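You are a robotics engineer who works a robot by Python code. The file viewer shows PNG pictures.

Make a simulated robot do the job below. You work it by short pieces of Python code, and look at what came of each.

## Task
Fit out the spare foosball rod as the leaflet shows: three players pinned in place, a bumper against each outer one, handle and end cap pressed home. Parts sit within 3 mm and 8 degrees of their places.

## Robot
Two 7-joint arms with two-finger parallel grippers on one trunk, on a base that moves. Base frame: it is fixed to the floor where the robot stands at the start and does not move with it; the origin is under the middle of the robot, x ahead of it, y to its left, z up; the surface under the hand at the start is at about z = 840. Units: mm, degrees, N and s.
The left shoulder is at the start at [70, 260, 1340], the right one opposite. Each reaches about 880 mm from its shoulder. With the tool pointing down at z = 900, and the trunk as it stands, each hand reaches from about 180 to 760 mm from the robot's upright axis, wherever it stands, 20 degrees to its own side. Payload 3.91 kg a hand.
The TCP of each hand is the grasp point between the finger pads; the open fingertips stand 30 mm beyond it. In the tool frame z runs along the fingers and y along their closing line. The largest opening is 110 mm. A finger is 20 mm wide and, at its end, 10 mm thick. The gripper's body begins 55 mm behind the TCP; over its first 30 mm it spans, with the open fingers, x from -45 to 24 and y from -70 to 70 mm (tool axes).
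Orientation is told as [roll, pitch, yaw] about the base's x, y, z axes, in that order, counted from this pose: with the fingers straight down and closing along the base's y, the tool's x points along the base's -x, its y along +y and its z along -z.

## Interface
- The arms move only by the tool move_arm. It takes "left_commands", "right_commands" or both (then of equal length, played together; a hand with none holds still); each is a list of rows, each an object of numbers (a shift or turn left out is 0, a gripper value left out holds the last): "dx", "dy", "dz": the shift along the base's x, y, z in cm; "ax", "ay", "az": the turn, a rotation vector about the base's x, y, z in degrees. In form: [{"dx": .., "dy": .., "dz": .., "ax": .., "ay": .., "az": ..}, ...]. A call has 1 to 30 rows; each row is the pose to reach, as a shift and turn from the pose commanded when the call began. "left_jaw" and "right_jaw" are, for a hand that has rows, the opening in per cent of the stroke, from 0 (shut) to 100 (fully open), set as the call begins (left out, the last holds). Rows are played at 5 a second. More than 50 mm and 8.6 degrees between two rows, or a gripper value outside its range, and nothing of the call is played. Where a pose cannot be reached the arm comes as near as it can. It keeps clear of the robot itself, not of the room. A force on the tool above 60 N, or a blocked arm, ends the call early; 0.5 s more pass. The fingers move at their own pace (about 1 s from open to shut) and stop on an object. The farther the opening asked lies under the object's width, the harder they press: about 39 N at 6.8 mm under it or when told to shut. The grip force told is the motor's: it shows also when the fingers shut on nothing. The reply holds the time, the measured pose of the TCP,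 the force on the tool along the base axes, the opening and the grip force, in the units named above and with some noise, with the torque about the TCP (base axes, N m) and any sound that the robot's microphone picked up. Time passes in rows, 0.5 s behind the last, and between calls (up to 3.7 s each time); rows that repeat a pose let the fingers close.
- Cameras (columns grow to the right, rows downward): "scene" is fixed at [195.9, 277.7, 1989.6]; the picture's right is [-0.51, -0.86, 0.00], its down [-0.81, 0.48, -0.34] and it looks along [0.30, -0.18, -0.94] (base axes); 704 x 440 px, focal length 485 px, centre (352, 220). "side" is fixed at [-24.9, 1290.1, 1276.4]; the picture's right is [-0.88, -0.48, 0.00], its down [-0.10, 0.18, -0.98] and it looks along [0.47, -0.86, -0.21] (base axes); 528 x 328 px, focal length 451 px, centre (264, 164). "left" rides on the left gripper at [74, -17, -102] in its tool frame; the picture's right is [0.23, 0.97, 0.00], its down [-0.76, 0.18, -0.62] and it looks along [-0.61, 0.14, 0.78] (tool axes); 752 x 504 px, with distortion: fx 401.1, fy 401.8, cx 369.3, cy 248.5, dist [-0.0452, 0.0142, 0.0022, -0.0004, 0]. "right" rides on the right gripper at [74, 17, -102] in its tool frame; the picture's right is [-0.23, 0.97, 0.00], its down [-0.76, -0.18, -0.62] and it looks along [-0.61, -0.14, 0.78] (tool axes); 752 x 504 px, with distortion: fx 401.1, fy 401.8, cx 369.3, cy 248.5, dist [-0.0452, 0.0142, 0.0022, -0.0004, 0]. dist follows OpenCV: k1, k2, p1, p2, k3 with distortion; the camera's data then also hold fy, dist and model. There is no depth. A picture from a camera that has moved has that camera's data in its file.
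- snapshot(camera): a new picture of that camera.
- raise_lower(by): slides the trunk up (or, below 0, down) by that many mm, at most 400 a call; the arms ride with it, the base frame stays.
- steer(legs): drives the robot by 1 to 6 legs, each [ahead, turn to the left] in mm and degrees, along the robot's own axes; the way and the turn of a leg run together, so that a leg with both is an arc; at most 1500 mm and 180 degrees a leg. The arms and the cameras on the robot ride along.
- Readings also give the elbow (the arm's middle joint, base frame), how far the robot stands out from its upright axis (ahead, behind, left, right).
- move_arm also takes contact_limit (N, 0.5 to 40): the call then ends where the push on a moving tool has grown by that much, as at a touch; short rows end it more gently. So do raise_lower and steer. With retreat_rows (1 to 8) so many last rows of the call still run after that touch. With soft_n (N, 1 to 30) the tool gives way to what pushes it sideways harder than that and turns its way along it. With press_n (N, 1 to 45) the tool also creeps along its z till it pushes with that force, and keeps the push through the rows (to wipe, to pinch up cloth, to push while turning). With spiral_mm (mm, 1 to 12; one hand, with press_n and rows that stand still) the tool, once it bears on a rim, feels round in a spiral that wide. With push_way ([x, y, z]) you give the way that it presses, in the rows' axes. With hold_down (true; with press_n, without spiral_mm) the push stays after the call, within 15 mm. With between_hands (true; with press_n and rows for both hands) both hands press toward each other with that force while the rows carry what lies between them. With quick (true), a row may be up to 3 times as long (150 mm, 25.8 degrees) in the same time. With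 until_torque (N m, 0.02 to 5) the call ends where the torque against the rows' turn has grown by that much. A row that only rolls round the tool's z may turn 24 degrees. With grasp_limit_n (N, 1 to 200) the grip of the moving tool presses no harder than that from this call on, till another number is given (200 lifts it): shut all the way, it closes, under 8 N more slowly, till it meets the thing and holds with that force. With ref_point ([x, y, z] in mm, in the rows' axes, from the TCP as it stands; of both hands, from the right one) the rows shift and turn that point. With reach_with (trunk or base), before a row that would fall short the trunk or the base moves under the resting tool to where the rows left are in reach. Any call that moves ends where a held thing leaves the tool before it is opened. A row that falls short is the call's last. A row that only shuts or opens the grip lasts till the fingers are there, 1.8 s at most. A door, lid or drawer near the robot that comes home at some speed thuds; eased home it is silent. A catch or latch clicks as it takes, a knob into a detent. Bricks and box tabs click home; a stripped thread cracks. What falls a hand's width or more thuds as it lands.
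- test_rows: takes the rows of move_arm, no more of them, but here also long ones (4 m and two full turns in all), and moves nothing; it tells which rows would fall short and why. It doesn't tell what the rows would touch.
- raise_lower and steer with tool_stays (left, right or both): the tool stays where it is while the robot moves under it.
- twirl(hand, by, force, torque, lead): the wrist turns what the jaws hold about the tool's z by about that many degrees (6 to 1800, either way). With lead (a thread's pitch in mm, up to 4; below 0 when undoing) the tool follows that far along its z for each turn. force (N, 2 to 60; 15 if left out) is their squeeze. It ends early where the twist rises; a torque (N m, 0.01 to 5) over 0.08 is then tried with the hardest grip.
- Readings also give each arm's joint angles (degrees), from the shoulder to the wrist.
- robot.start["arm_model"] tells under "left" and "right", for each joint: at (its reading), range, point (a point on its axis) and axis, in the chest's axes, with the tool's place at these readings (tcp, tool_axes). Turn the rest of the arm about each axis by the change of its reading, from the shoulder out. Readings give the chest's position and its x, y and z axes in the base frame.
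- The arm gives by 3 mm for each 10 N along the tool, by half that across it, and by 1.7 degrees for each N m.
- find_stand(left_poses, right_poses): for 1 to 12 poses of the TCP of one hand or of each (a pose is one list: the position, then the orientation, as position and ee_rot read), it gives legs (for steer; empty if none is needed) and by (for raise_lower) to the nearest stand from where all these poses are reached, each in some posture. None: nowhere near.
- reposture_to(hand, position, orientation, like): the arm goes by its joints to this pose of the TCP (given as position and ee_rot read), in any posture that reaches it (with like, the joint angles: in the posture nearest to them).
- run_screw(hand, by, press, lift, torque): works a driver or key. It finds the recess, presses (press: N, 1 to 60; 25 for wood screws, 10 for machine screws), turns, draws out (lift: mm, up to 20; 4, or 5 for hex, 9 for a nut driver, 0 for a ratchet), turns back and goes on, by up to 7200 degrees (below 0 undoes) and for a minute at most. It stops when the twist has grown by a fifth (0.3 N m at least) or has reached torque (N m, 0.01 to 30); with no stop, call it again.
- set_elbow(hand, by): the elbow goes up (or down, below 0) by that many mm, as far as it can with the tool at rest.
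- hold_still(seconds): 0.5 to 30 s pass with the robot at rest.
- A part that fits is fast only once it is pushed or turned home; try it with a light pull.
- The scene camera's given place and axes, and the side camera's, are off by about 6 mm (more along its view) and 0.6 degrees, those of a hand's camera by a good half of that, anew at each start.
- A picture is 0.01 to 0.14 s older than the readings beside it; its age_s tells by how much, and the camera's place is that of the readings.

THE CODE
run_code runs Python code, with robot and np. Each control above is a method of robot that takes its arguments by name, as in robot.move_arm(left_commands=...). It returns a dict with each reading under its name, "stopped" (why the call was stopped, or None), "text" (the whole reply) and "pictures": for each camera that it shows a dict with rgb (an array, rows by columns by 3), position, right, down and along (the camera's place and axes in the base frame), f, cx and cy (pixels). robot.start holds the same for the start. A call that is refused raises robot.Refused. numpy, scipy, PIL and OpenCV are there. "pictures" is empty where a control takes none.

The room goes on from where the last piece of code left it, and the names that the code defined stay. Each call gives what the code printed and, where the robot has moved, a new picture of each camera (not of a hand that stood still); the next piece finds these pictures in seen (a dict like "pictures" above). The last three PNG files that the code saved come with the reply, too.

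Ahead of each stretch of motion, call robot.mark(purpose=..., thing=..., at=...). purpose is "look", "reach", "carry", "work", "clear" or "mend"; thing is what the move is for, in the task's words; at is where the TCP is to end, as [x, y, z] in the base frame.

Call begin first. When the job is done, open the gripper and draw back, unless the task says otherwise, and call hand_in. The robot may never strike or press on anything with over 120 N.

Request:
begin()

```text
The code runs in /workdir/runs/start0.
t: 0.0
left_position: [435.3, 615.9, 1172.8]
left_ee_rot: [0.0, 0.0, 0.0]
left_ft_force: [-0.7, 0.3, -0.5]
left_ft_torque: [0.03, 0.03, 0.01]
left_opening: 109.8
left_grasp_force: 0.1
left_joint angles: [-30.6, 121.9, 11.2, 89.6, -66.5, 27.2, 107.2]
left_elbow: [201.3, 579.2, 1499.5]
right_position: [363.5, -131.8, 1140.5]
right_ee_rot: [0.0, 0.1, 0.0]
right_ft_force: [-0.3, -1.0, 0.4]
right_ft_torque: [-0.01, -0.03, -0.02]
right_opening: 109.9
right_grasp_force: 0.0
right_joint angles: [103.5, 20.0, -90.0, 137.4, -83.6, 11.9, -151.9]
right_elbow: [424.2, -359.3, 1425.0]
trunk travel left (down, up): [-850.0, 90.0]
robot x, y, heading: [1.1, -2.4, -0.0]
stands out: [502.0, 284.0, 686.0, 427.0]
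chest position: [0.2, 1.5, 1341.0]
chest axes: [[1.0, 0.0, -0.0002], [0.0, 1.0, -0.0002], [0.0002, 0.0002, 1.0]]
at 0 s; pictures: scene, right, left, side
```

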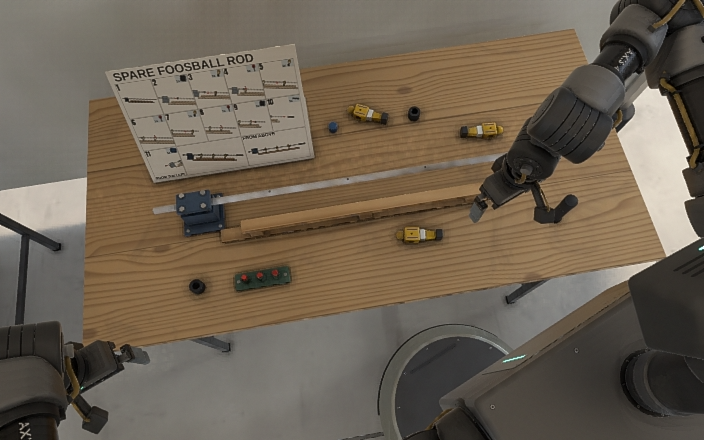

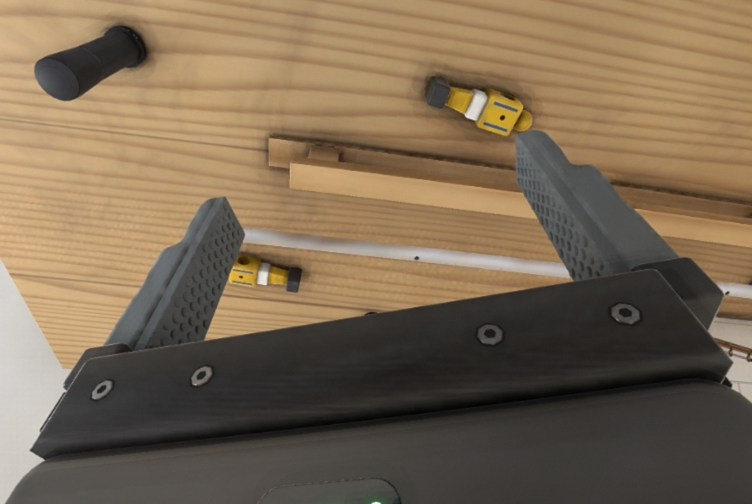

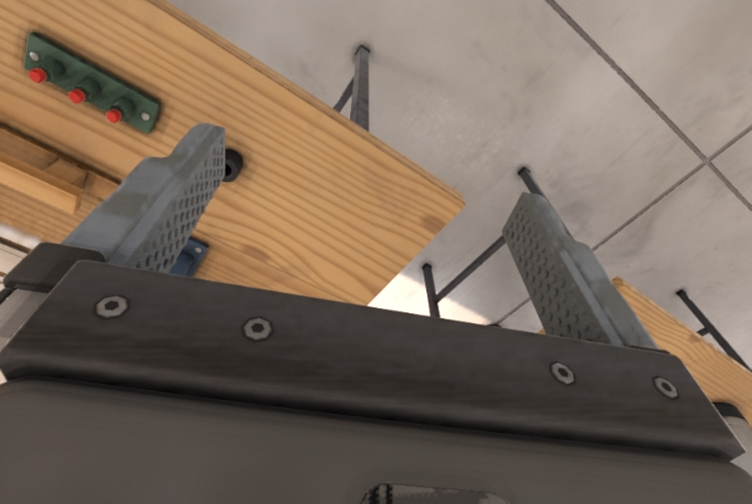

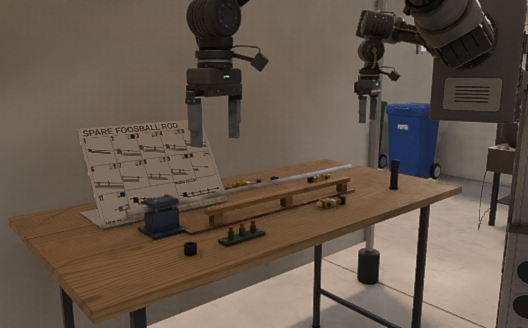

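```python
from PIL import Image
import cv2, os
print(os.getcwd())
print(robot.start.keys())
P=robot.start['pictures']
for k,v in P.items():
    print(k,{a:(b if a!='rgb' else b.shape) for a,b in v.items()})
def crop(pic,x0,y0,x1,y1,s,name):
    im=Image.fromarray(pic['rgb'] if isinstance(pic,dict) else pic).crop((x0,y0,x1,y1))
    im=im.resize((int((x1-x0)*s),int((y1-y0)*s)),Image.LANCZOS); im.save(name)
crop(P['scene'],95,35,325,195,6,'a.png')
crop(P['scene'],140,90,600,310,3,'b.png')
crop(P['side'],60,100,430,280,4,'c.png')
print(robot.start['arm_model'])
```

```text
/workdir/runs/start0
dict_keys(['stopped', 'text', 't', 'left_position', 'left_ee_rot', 'left_ft_force', 'left_ft_torque', 'left_opening', 'left_grasp_force', 'left_joint angles', 'left_elbow', 'right_position', 'right_ee_rot', 'right_ft_force', 'right_ft_torque', 'right_opening', 'right_grasp_force', 'right_joint angles', 'right_elbow', 'trunk travel left (down, up)', 'robot x, y, heading', 'stands out', 'chest position', 'chest axes', 'pictures', 'arm_model'])
scene {'position': array([ 195.9,  277.7, 1989.6]), 'right': array([-0.513 , -0.8584,  0.    ]), 'down': array([-0.8059,  0.4817, -0.3442]), 'along': array([ 0.2955, -0.1766, -0.9389]), 'f': 485.4, 'cx': 352.0, 'cy': 220.0, 'age_s': 0.114, 'rgb': (440, 704, 3)}
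right {'position': array([ 290.1, -115.4, 1243.7]), 'right': array([ 2.264e-01,  9.740e-01, -1.000e-04]), 'down': array([ 0.7623, -0.1771,  0.6225]), 'along': array([ 0.6064, -0.141 , -0.7826]), 'f': 401.1, 'cx': 369.3, 'cy': 248.5, 'fy': 401.8, 'dist': array([-0.0452,  0.0142,  0.0022, -0.0004,  0.    ]), 'model': 'radial', 'age_s': 0.134, 'rgb': (504, 752, 3)}
left {'position': array([ 361.3,  599.6, 1276. ]), 'right': array([-2.267e-01,  9.739e-01,  4.000e-04]), 'down': array([0.7619, 0.1771, 0.6231]), 'along': array([ 0.6068,  0.1416, -0.7821]), 'f': 401.1, 'cx': 369.3, 'cy': 248.5, 'fy': 401.8, 'dist': array([-0.0452,  0.0142,  0.0022, -0.0004,  0.    ]), 'model': 'radial', 'age_s': 0.107, 'rgb': (504, 752, 3)}
side {'position': array([ -24.9, 1290.1, 1276.4]), 'right': array([-0.8783, -0.4782,  0.    ]), 'down': array([-0.0986,  0.1811, -0.9785]), 'along': array([ 0.4679, -0.8594, -0.2062]), 'f': 450.6, 'cx': 264.0, 'cy': 164.0, 'age_s': 0.107, 'rgb': (328, 528, 3)}
{'left': {'at': [-30.62, 121.9, 11.21, 89.6, -66.51, 27.21, 107.18], 'range': [[-66.0, 170.0], [-23.0, 147.0], [-147.0, 147.0], [2.0, 144.0], [-84.0, 84.0], [-115.0, 115.0], [-172.0, 172.0]], 'point': [[69.8, 187.5, 0.1], [69.8, 259.9, 0.1], [100.3, 356.3, 51.8], [200.4, 577.9, 161.2], [424.4, 581.8, 93.1], [434.9, 615.7, 24.2], [434.9, 615.7, -30.8]], 'axis': [[0.0, -1.0, -0.0002], [0.8606, 0.0001, -0.5093], [-0.2691, -0.8489, -0.4549], [-0.2569, 0.5185, -0.8156], [-0.2626, -0.8496, -0.4574], [-0.9554, 0.2953, 0.0], [-0.0001, -0.0002, 1.0]], 'slides': [False, False, False, False, False, False, False], 'tcp': [434.9, 615.8, -165.8], 'tool_axes': [[-1.0, 0.0, -0.0001], [0.0, 1.0, 0.0002], [0.0001, 0.0002, -1.0]]}, 'right': {'at': [103.47, 19.96, -90.03, 137.39, -83.65, 11.9, -151.93], 'range': [[-66.0, 170.0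], [-23.0, 147.0], [-147.0, 147.0], [2.0, 144.0], [-84.0, 84.0], [-115.0, 115.0], [-172.0, 172.0]], 'point': [[69.8, -188.0, 0.0], [69.8, -260.4, 0.0], [173.6, -299.2, 24.9], [426.0, -360.5, 85.4], [348.8, -140.2, 66.8], [362.9, -132.6, -9.1], [362.9, -132.6, -64.1]], 'axis': [[0.0, -1.0, -0.0002], [0.2331, 0.0002, -0.9725], [0.914, -0.3415, 0.219], [-0.2329, 0.0004, 0.9725], [0.8633, 0.4605, 0.2066], [-0.4708, 0.8822, 0.0007], [0.0, 0.0008, -1.0]], 'slides': [False, False, False, False, False, False, False], 'tcp': [362.9, -132.5, -199.1], 'tool_axes': [[-1.0, -0.0003, 0.0], [-0.0003, 1.0, 0.0008], [0.0, 0.0008, -1.0]]}}
at 0 s; pictures: a.png, b.png, c.png
```

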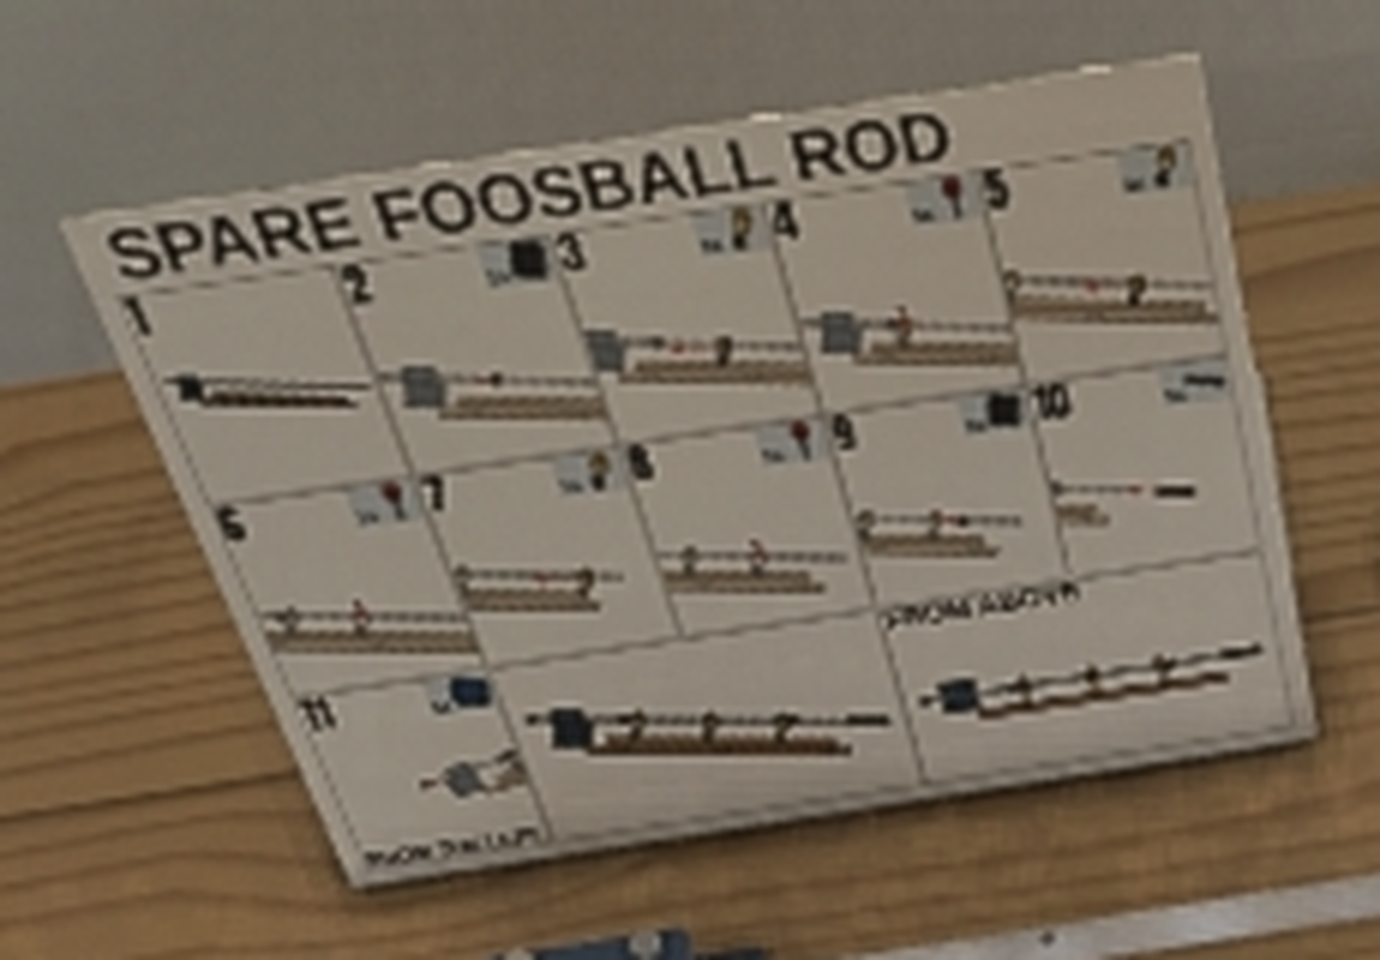

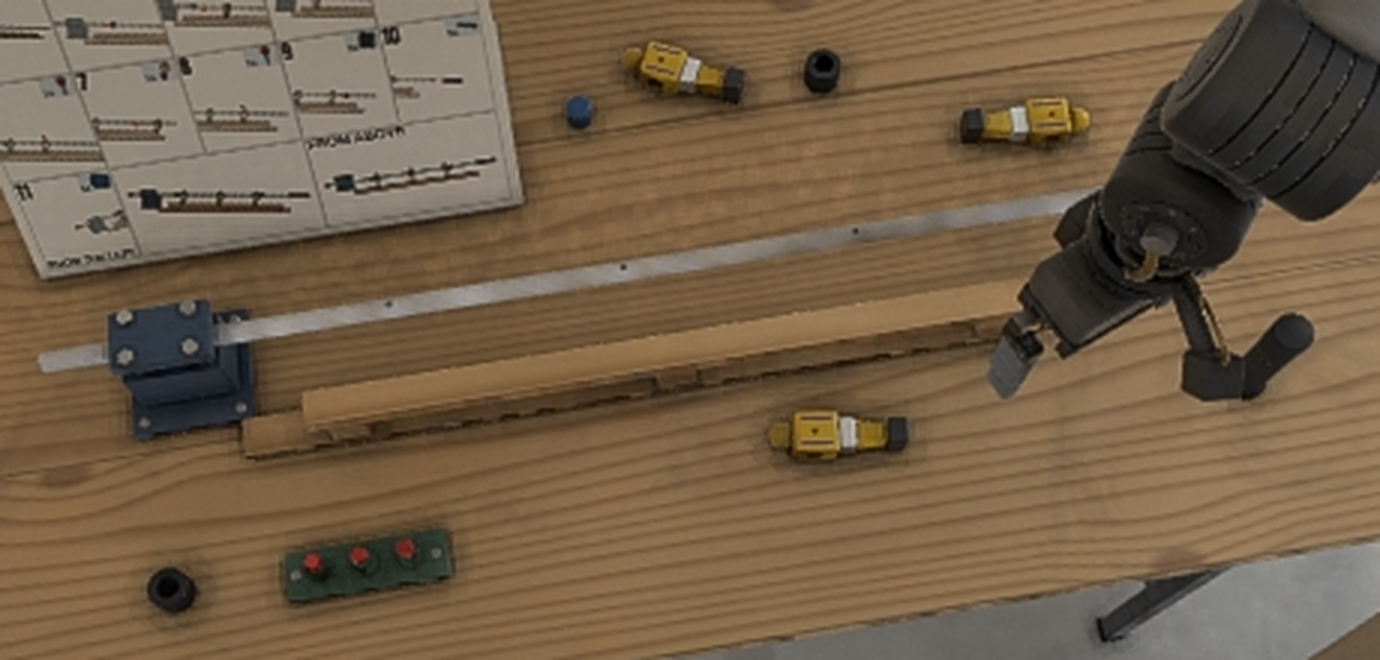

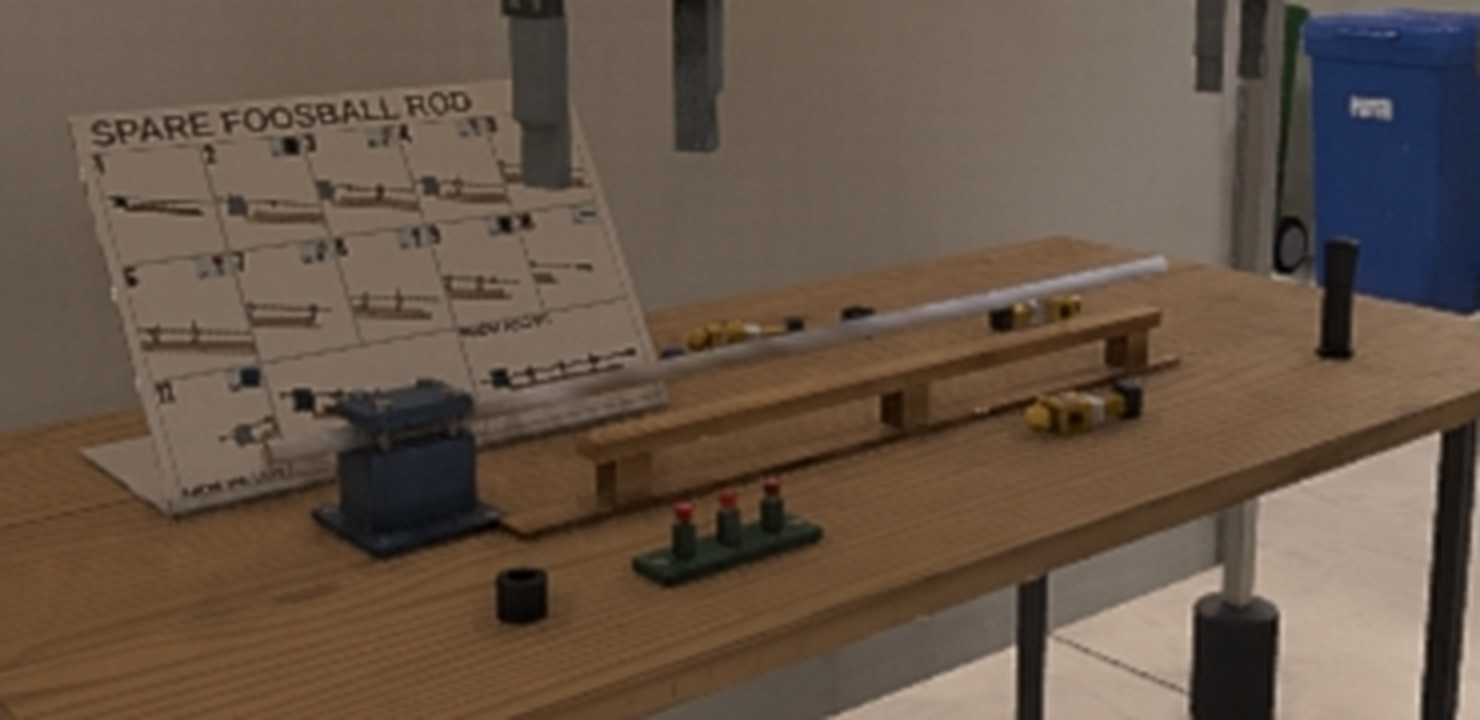

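```python
from scipy.spatial.transform import Rotation as Rot
np.set_printoptions(precision=1,suppress=True,linewidth=150)
def camR(p): return np.array([p['right'],p['down'],p['along']],float)
def Kd(p):
    K=np.array([[p['f'],0,p['cx']],[0,p.get('fy',p['f']),p['cy']],[0,0,1.]]); d=np.array(p.get('dist',np.zeros(5)),float); return K,d
def ray(p,u,v):
    K,d=Kd(p); x,y=cv2.undistortPoints(np.array([[[u,v]]],float),K,d)[0,0]
    r=camR(p).T@np.array([x,y,1.]); return np.array(p['position'],float), r/np.linalg.norm(r)
def onz(p,u,v,z):
    o,r=ray(p,u,v); return o+r*(z-o[2])/r[2]
def proj(p,X):
    X=np.atleast_2d(np.array(X,float)); K,d=Kd(p); c=(X-np.array(p['position']))@camR(p).T
    uv,_=cv2.projectPoints(c,np.zeros(3),np.zeros(3),K,d); return uv.reshape(-1,2).squeeze()
def tri(*obs):
    A=np.zeros((3,3));b=np.zeros(3);rs=[]
    for p,u,v in obs:
        o,r=ray(p,u,v); M=np.eye(3)-np.outer(r,r); A+=M;b+=M@o;rs.append((o,M))
    X=np.linalg.solve(A,b); return X,[round(float(np.linalg.norm(M@(X-o))),1) for o,M in rs]
def avg(cam,n=8):
    ps=[robot.snapshot(camera=cam)['pictures'][cam] for i in range(n)]
    p=dict(ps[-1]); p['rgb']=np.mean([q['rgb'].astype(float) for q in ps],0).round().astype(np.uint8)
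    for k in ['position','right','down','along']: p[k]=np.mean([q[k] for q in ps],0)
    return p
S0=avg('scene',12); D0=avg('side',12); R0=avg('right',8); L0=avg('left',8)
from PIL import ImageDraw
def gcrop(pic,x0,y0,x1,y1,s,name,step=10,gam=1.0,pts=None):
    a=pic['rgb'] if isinstance(pic,dict) else pic
    a=(255*(a/255.)**gam).astype(np.uint8)
    im=Image.fromarray(a).crop((x0,y0,x1,y1)).resize((int((x1-x0)*s),int((y1-y0)*s)),Image.BICUBIC)
    d=ImageDraw.Draw(im)
    for x in range((x0//step+1)*step,x1,step):
        X=(x-x0+.5)*s; d.line([X,0,X,8],fill=(255,255,0)); d.text((X+2,8),str(x),fill=(255,255,0))
    for y in range((y0//step+1)*step,y1,step):
        Y=(y-y0+.5)*s; d.line([0,Y,8,Y],fill=(255,255,0)); d.text((10,Y-5),str(y),fill=(255,255,0))
    if pts is not None:
        for u,v in np.atleast_2d(pts):
            X=(u-x0+.5)*s;Y=(v-y0+.5)*s; d.ellipse([X-1.5,Y-1.5,X+1.5,Y+1.5],fill=(0,255,0))
    im.save(name)
gcrop(S0,140,90,360,310,6,'a.png',gam=.8)
gcrop(S0,360,80,600,260,6,'b.png',gam=.8)
gcrop(R0,200,50,580,330,4,'c.png',step=20)
```

```text
at 0 s; pictures: a.png, b.png, c.png
```

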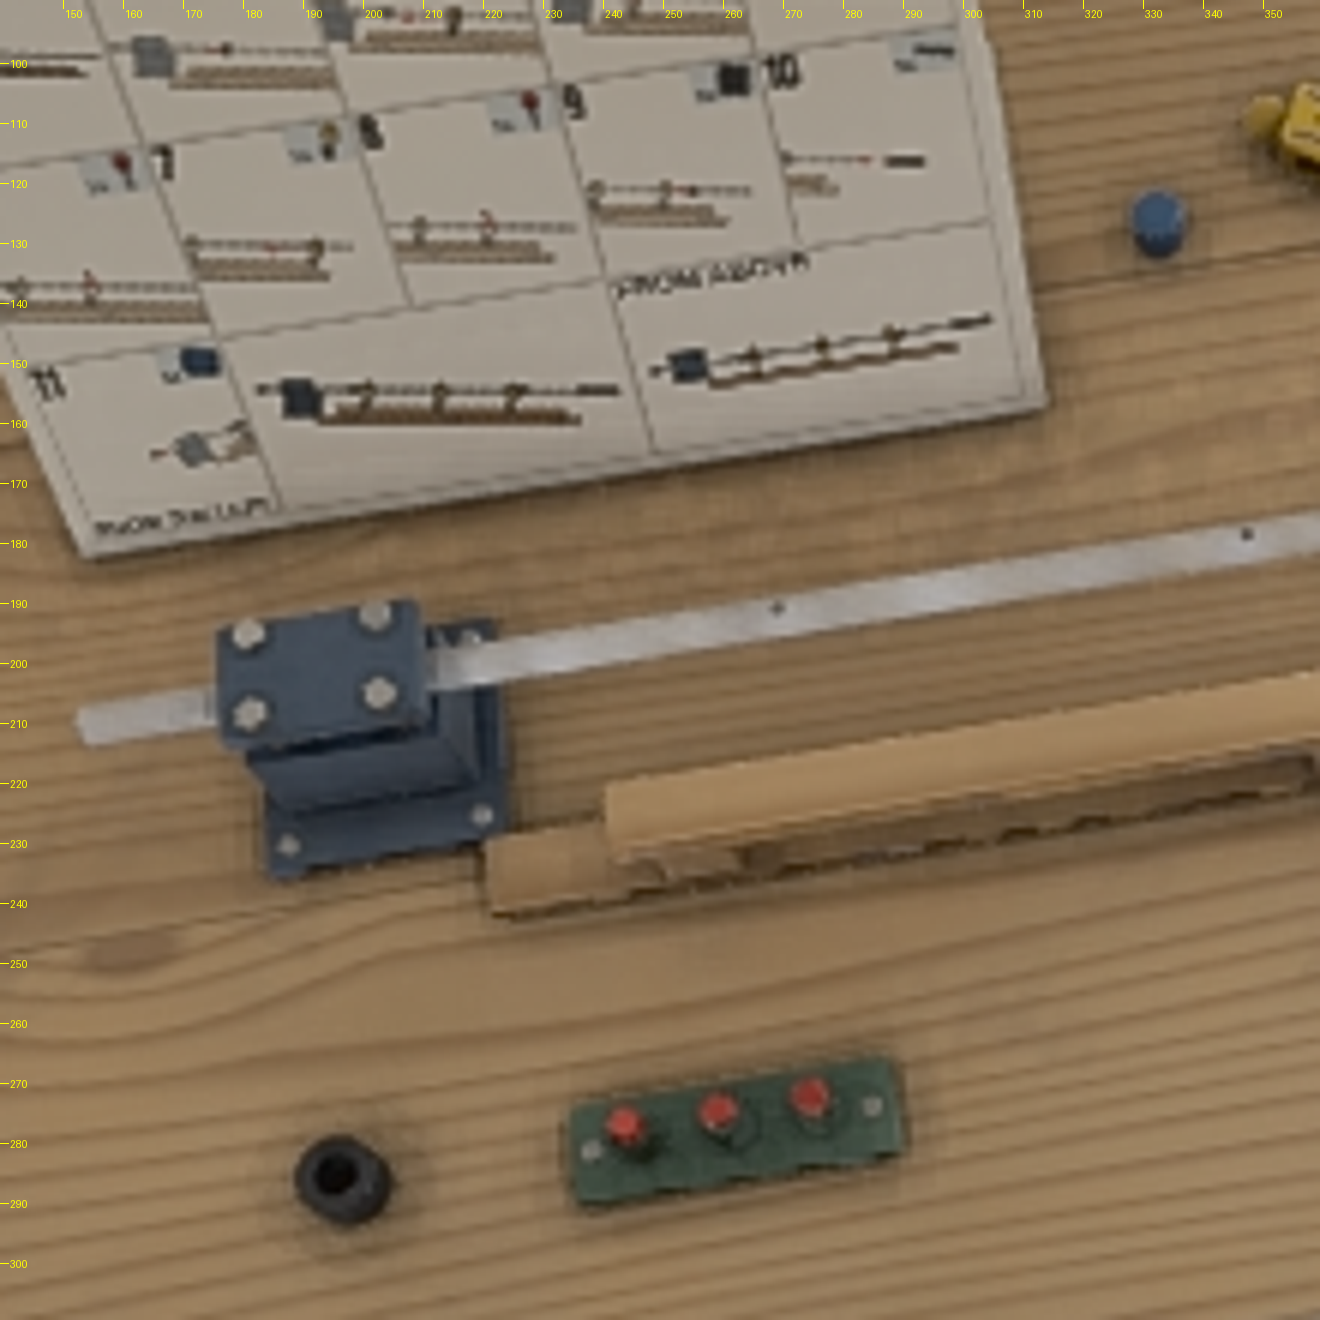

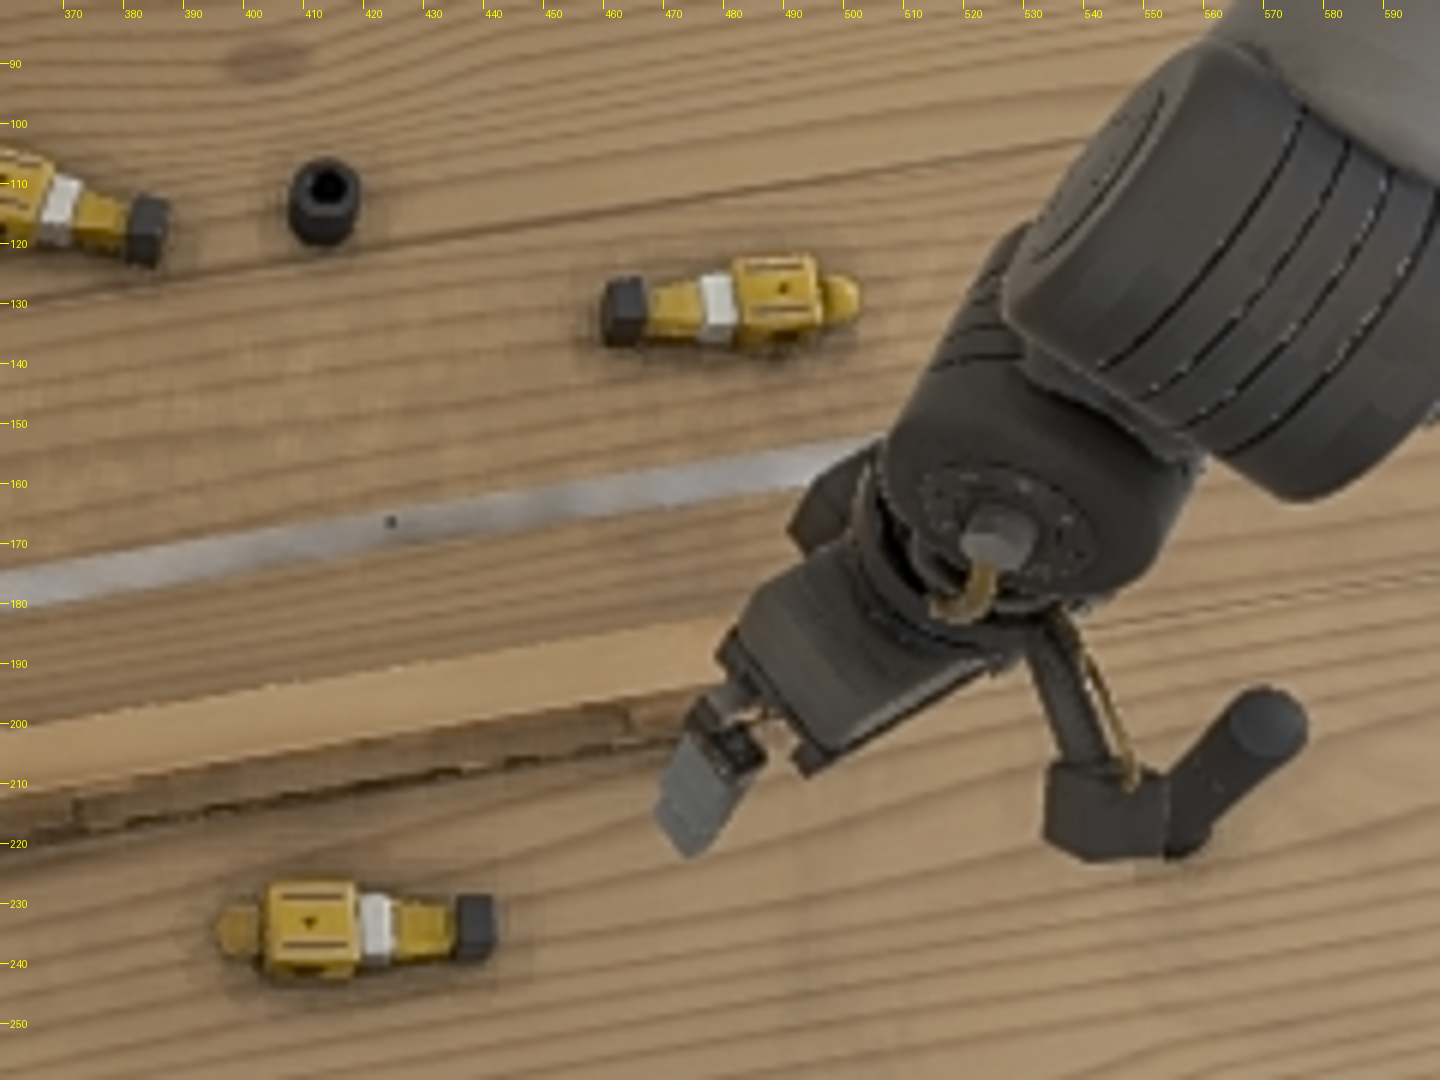

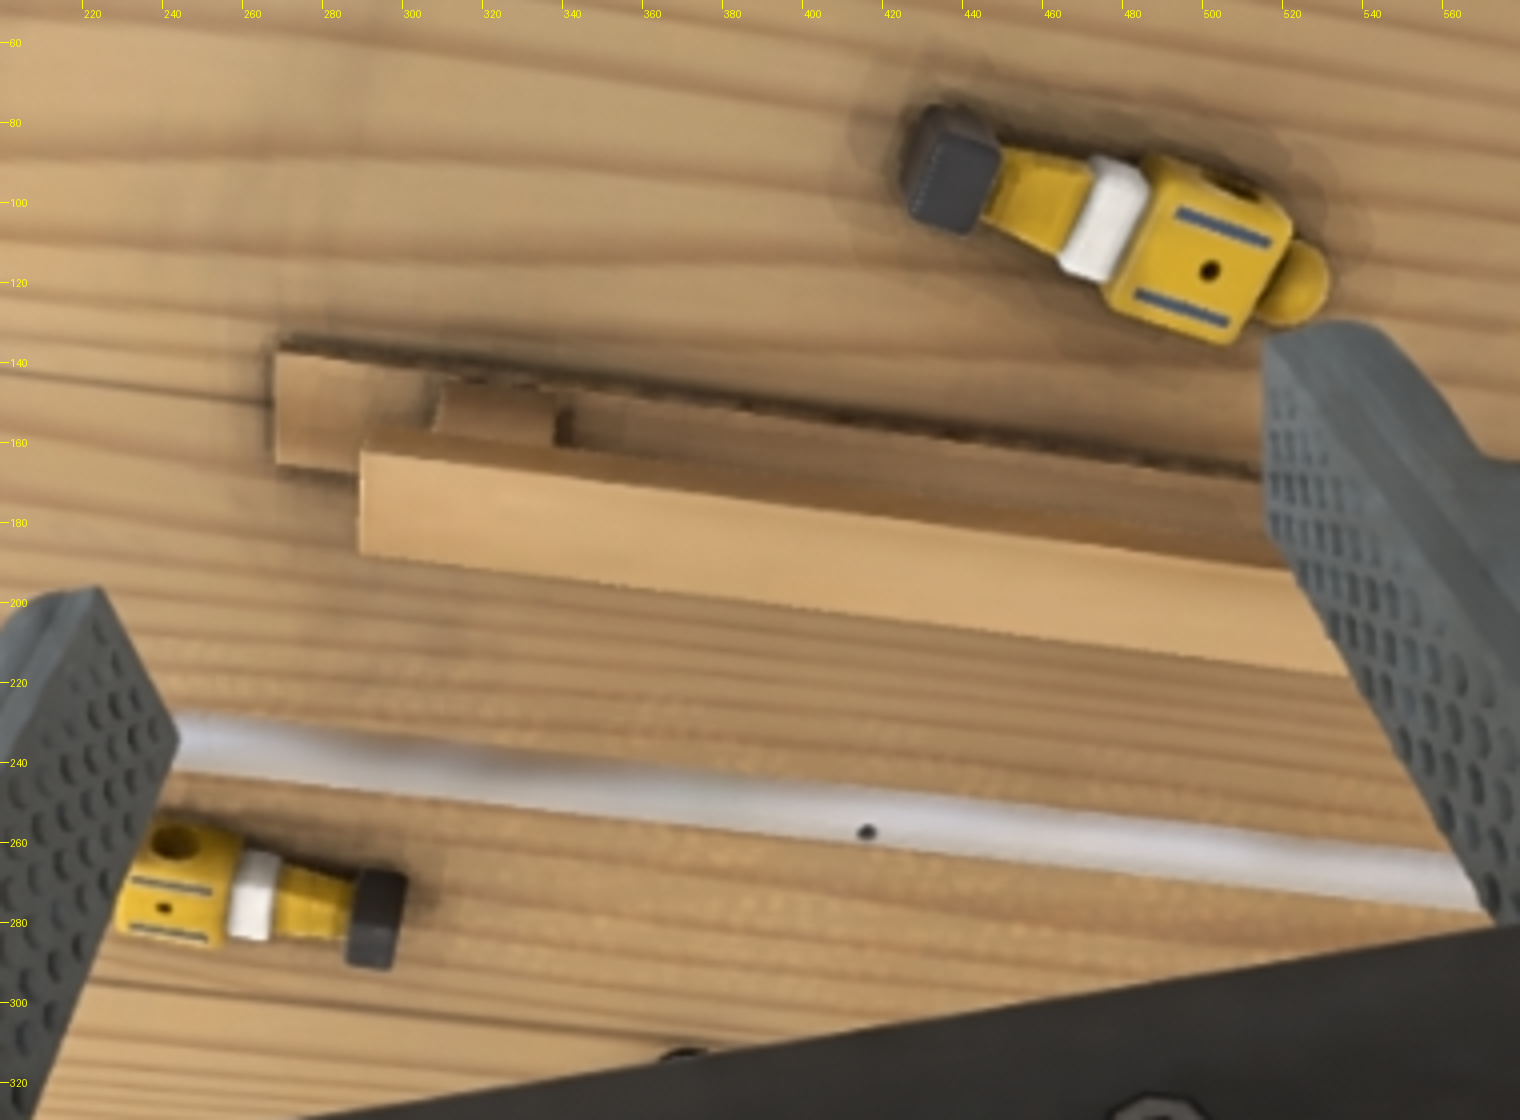

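```python
gcrop(D0,120,150,300,270,8,'a.png',gam=.7)
gcrop(D0,280,140,420,230,10,'b.png',gam=.7)
gcrop(L0,0,0,300,300,4,'c.png',step=20)
print('hole3',tri((S0,424.2,166.3),(R0,415.8,257.3)))
print('hole2',tri((S0,346.7,178.3),(R0,727,293)))
print('playerA hole',tri((S0,410.5,232.8),(R0,501.5,116.8)))
print('playerC hole',tri((S0,489.5,127.3),(R0,240,276)))
print('handle top',tri((S0,570.5,200),(R0,56,77)))
for n,(u,v,z) in dict(h1=(268.6,190.6,925),h2=(346.7,178.3,925),h3=(424.2,166.3,925),end=(152.5,210,917),b1=(195,285,865),b2=(413.5,110,865),cap=(332,125.5,860),pB=(359,110,865),p1=(243.2,277,880),p2=(258.7,274.7,880),p3=(274,272,880)).items():
    print(n,onz(S0,u,v,z))
```

```text
hole3 (array([ 550.3, -132.5,  942.1]), [6.2, 6.2])
hole2 (array([ 556.1,   76.7, 1055.4]), [22.0, 22.0])
playerA hole (array([440.6, -30.4, 896.8]), [0.2, 0.2])
playerC hole (array([ 581.7, -359.7,  879.2]), [11.6, 11.6])
handle top (array([ 325.9, -483.5,  782.9]), [2.4, 2.4])
h1 [697.4 210.1 925. ]
h2 [629.5  33.5 925. ]
h3 [ 560.3 -144.9  925. ]
end [797.9 469.1 917. ]
b1 [599.5 466.7 865. ]
b2 [ 735.6 -237.7  865. ]
cap [809.4 -26.8 860. ]
pB [ 810.8 -111.8  865. ]
p1 [553.8 359.7 880. ]
p2 [540.1 326.1 880. ]
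p3 [527.5 292.4 880. ]
at 0 s; pictures: a.png, b.png, c.png
```

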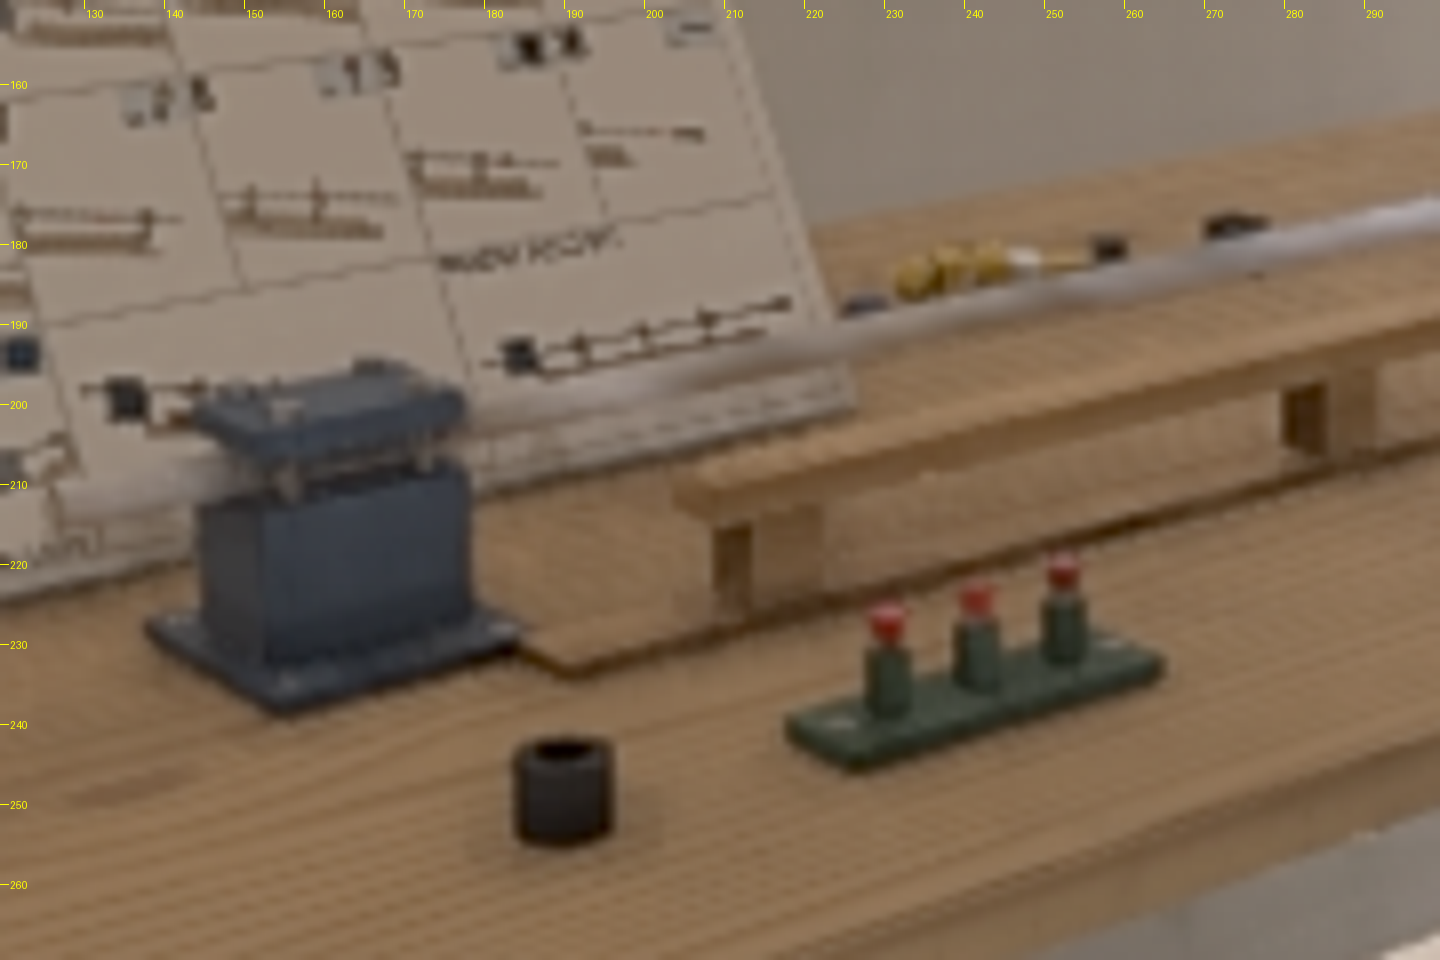

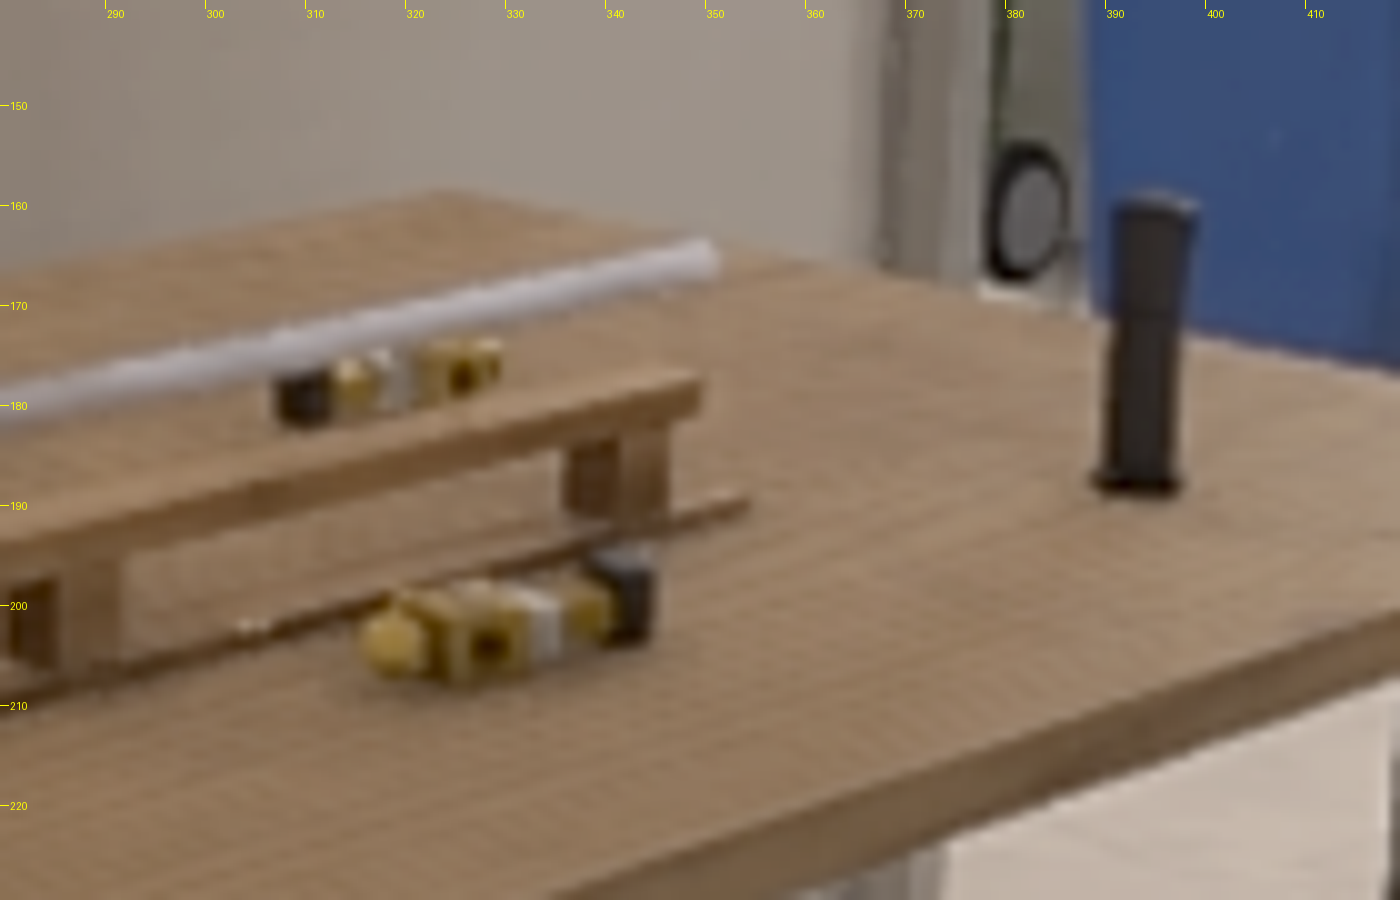

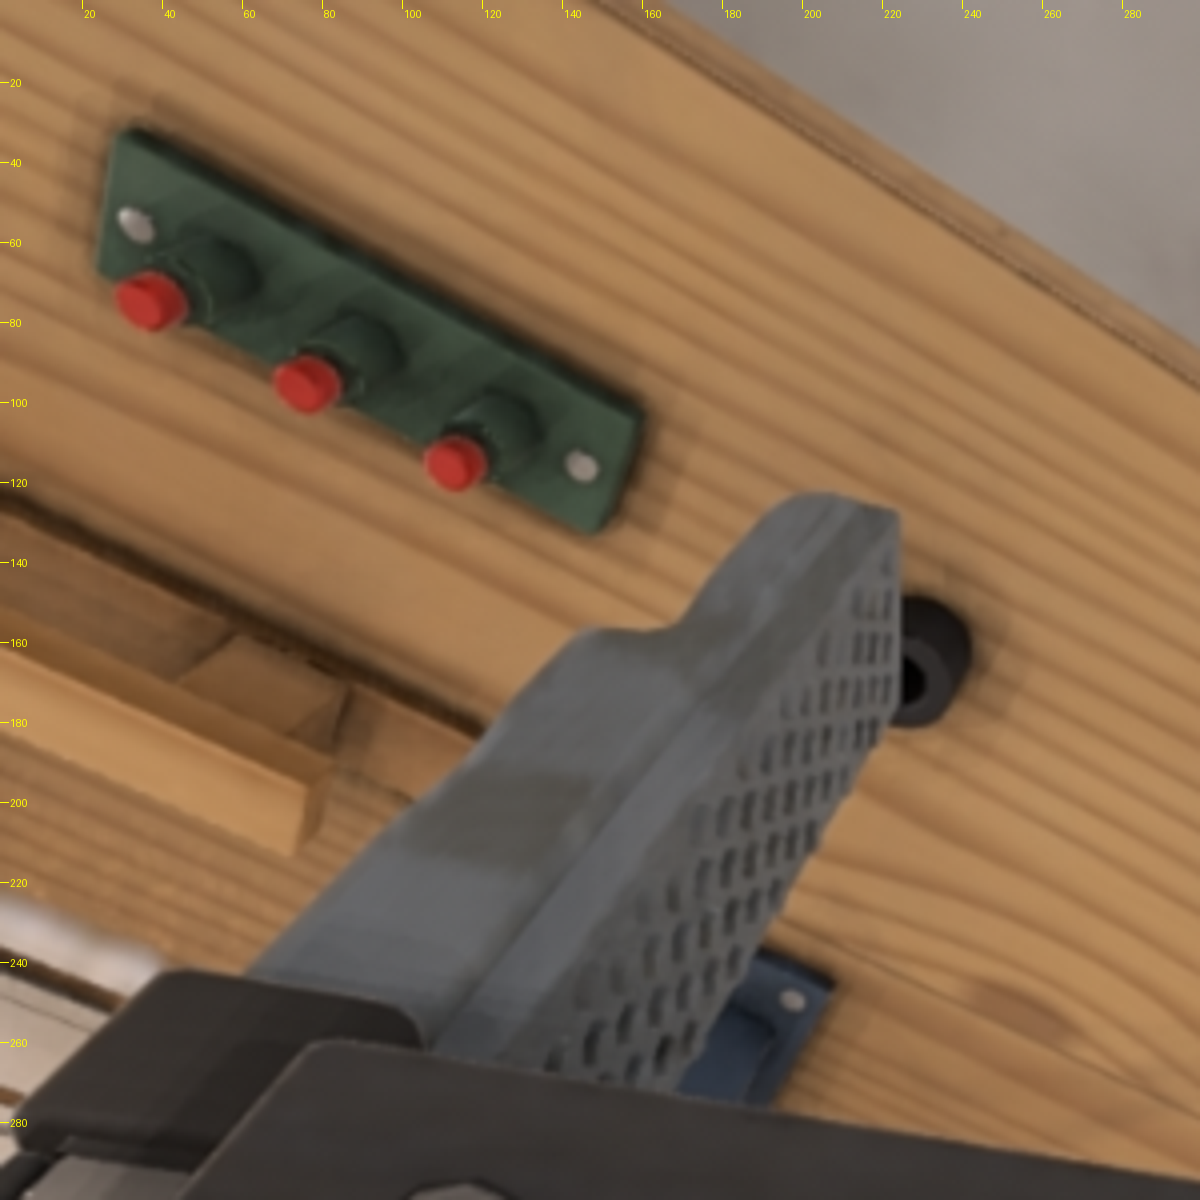

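```python
from scipy.optimize import least_squares
cams={'S':S0,'D':D0,'R':R0,'L':L0}
obs={
'pin1':{'S':(243.2,277),'D':(230,226),'L':(113.3,115.8)},
'pin2':{'S':(258.7,274.7),'D':(241.2,223.3),'L':(75.5,96)},
'pin3':{'S':(274,272),'D':(252,219.8),'L':(36,75.5)},
'sc1':{'S':(237.7,281),'D':(224,239.5),'L':(144.5,115.5)},
'sc2':{'S':(284.5,273.5),'D':(258,229.7),'L':(33,55.3)},
'b1':{'S':(195,285),'D':(189.5,243),'L':(225,169.5)},
'cs':{'S':(187,230),'D':(155,234.8),'L':(197,249)},
'railLn':{'S':(240.5,231),'D':(207.5,209.8),'L':(76,196)},
'railLf':{'S':(240,220.5),'L':(72.5,213)},
'railRn':{'R':(290,162),'D':(349,177.5)},
'baseRn':{'R':(268.5,137),'D':(354,189)},
'pA':{'S':(410.5,232.8),'R':(501.5,116.8),'D':(326,198.3)},
'hand':{'S':(570.5,200),'R':(56,77),'D':(394.7,159.6)},
'h3':{'S':(424.2,166.3),'R':(415.8,257.3)},
'h2':{'S':(346.7,178.3),'R':(727,293)},
'pC':{'S':(489.5,127.3),'R':(240,276),'D':(324,173.6)},
'b2':{'S':(413.5,110),'D':(273.7,176.7)},
'cap':{'S':(332,125.5),'D':(227,187.3)},
'rodL':{'S':(152.5,210),'D':(126.5,211.3)},
'clampscrew':{'S':(180.7,208),'D':(154.5,200)},
}
def pert(p,x):
    q=dict(p); R=camR(p); Rn=Rot.from_rotvec(np.radians(x[3:6])).as_matrix()@R
    q['right'],q['down'],q['along']=Rn; q['position']=np.array(p['position'])+R.T@x[:3]; return q
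names=list(obs); cn=list(cams)
sig={'S':[4,4,7,.4,.4,.4],'D':[4,4,7,.4,.4,.4],'R':[2.5,2.5,3,.3,.3,.3],'L':[2.5,2.5,3,.3,.3,.3]}
X0=np.array([tri(*[(cams[c],*uv) for c,uv in obs[n].items()])[0] for n in names])
def res(x):
    cs={c:pert(cams[c],x[6*i:6*i+6]) for i,c in enumerate(cn)}; X=x[24:].reshape(-1,3); r=[]
    for n,Xi in zip(names,X):
        for c,uv in obs[n].items(): r+=list((proj(cs[c],Xi)-uv)/.5)
    for i,c in enumerate(cn): r+=list(x[6*i:6*i+6]/sig[c])
    return np.array(r)
s=least_squares(res,np.r_[np.zeros(24),X0.ravel()],loss='soft_l1')
print(np.round(s.x[:24].reshape(4,6),2).tolist())
cs={c:pert(cams[c],s.x[6*i:6*i+6]) for i,c in enumerate(cn)}
for n,Xi in zip(names,s.x[24:].reshape(-1,3)): print(n,Xi,{c:np.round(proj(cs[c],Xi)-uv,1).tolist() for c,uv in obs[n].items()})
gcrop(R0,600,200,752,400,5,'a.png',step=20)
gcrop(R0,0,0,200,150,6,'b.png',step=20,gam=.6)
```

```text
[[-4.35, 1.86, 5.06, 0.1, 0.73, -0.18], [2.67, 2.16, -6.47, 0.29, -0.27, -0.14], [-0.46, 1.45, -1.38, -0.14, 0.04, -0.23], [-1.11, 0.19, 0.49, 0.05, -0.12, 0.06]]
pin1 [561.4 378.1 878.3] {'S': [-0.3, 0.1], 'D': [0.0, 0.4], 'L': [-0.2, 0.0]}
pin2 [548.3 343.8 877.9] {'S': [-0.2, -0.2], 'D': [0.2, -0.0], 'L': [0.0, -0.1]}
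pin3 [535.3 310.5 878.8] {'S': [-0.3, -0.1], 'D': [0.1, 0.2], 'L': [-0.1, -0.0]}
sc1 [569.  395.3 847.6] {'S': [0.2, 0.1], 'D': [0.0, -0.1], 'L': [0.0, 0.1]}
sc2 [528.3 290.2 847.3] {'S': [0.1, -0.3], 'D': [0.1, -0.4], 'L': [0.2, -0.1]}
b1 [607.8 486.6 862.5] {'S': [-0.7, 0.3], 'D': [-0.2, 0.3], 'L': [-0.5, -0.0]}
cs [751.4 446.1 844.9] {'S': [0.5, -0.1], 'D': [0.1, -0.2], 'L': [0.3, 0.1]}
railLn [659.6 331.3 894. ] {'S': [0.2, -0.0], 'D': [1.2, 0.0], 'L': [0.1, 0.2]}
railLf [685.6 321.3 892.7] {'S': [-0.3, -0.2], 'L': [-0.0, -0.1]}
railRn [ 444.2 -231.3  886.5] {'R': [0.0, 0.0], 'D': [0.2, 0.1]}
baseRn [ 431.7 -259.   838.6] {'R': [0.0, 0.1], 'D': [0.3, 0.1]}
pA [455.7 -21.6 862.6] {'S': [0.3, -0.5], 'R': [0.1, -0.2], 'D': [-0.9, -0.0]}
hand [ 314.  -358.2  941.5] {'S': [-0.2, 0.0], 'R': [-0.0, 0.0], 'D': [0.1, 0.0]}
h3 [ 570.4 -129.8  912.4] {'S': [0.1, -0.2], 'R': [0.1, -0.1]}
h2 [ 553.    97.5 1038. ] {'S': [-0.0, 17.7], 'R': [-0.1, 0.2]}
pC [ 594.5 -360.9  857.7] {'S': [0.1, 0.2], 'R': [-0.1, -0.0], 'D': [-1.4, -0.2]}
b2 [ 742.7 -218.7  858.3] {'S': [0.2, 0.1], 'D': [-0.3, -0.1]}
cap [817.8  -7.7 855.9] {'S': [-0.3, -0.2], 'D': [0.6, 0.1]}
rodL [807.2 487.1 912.6] {'S': [0.3, 0.1], 'D': [-0.3, -0.1]}
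clampscrew [767.  424.8 931.8] {'S': [0.1, 0.1], 'D': [-0.2, -0.1]}
at 0 s; pictures: a.png, b.png
```

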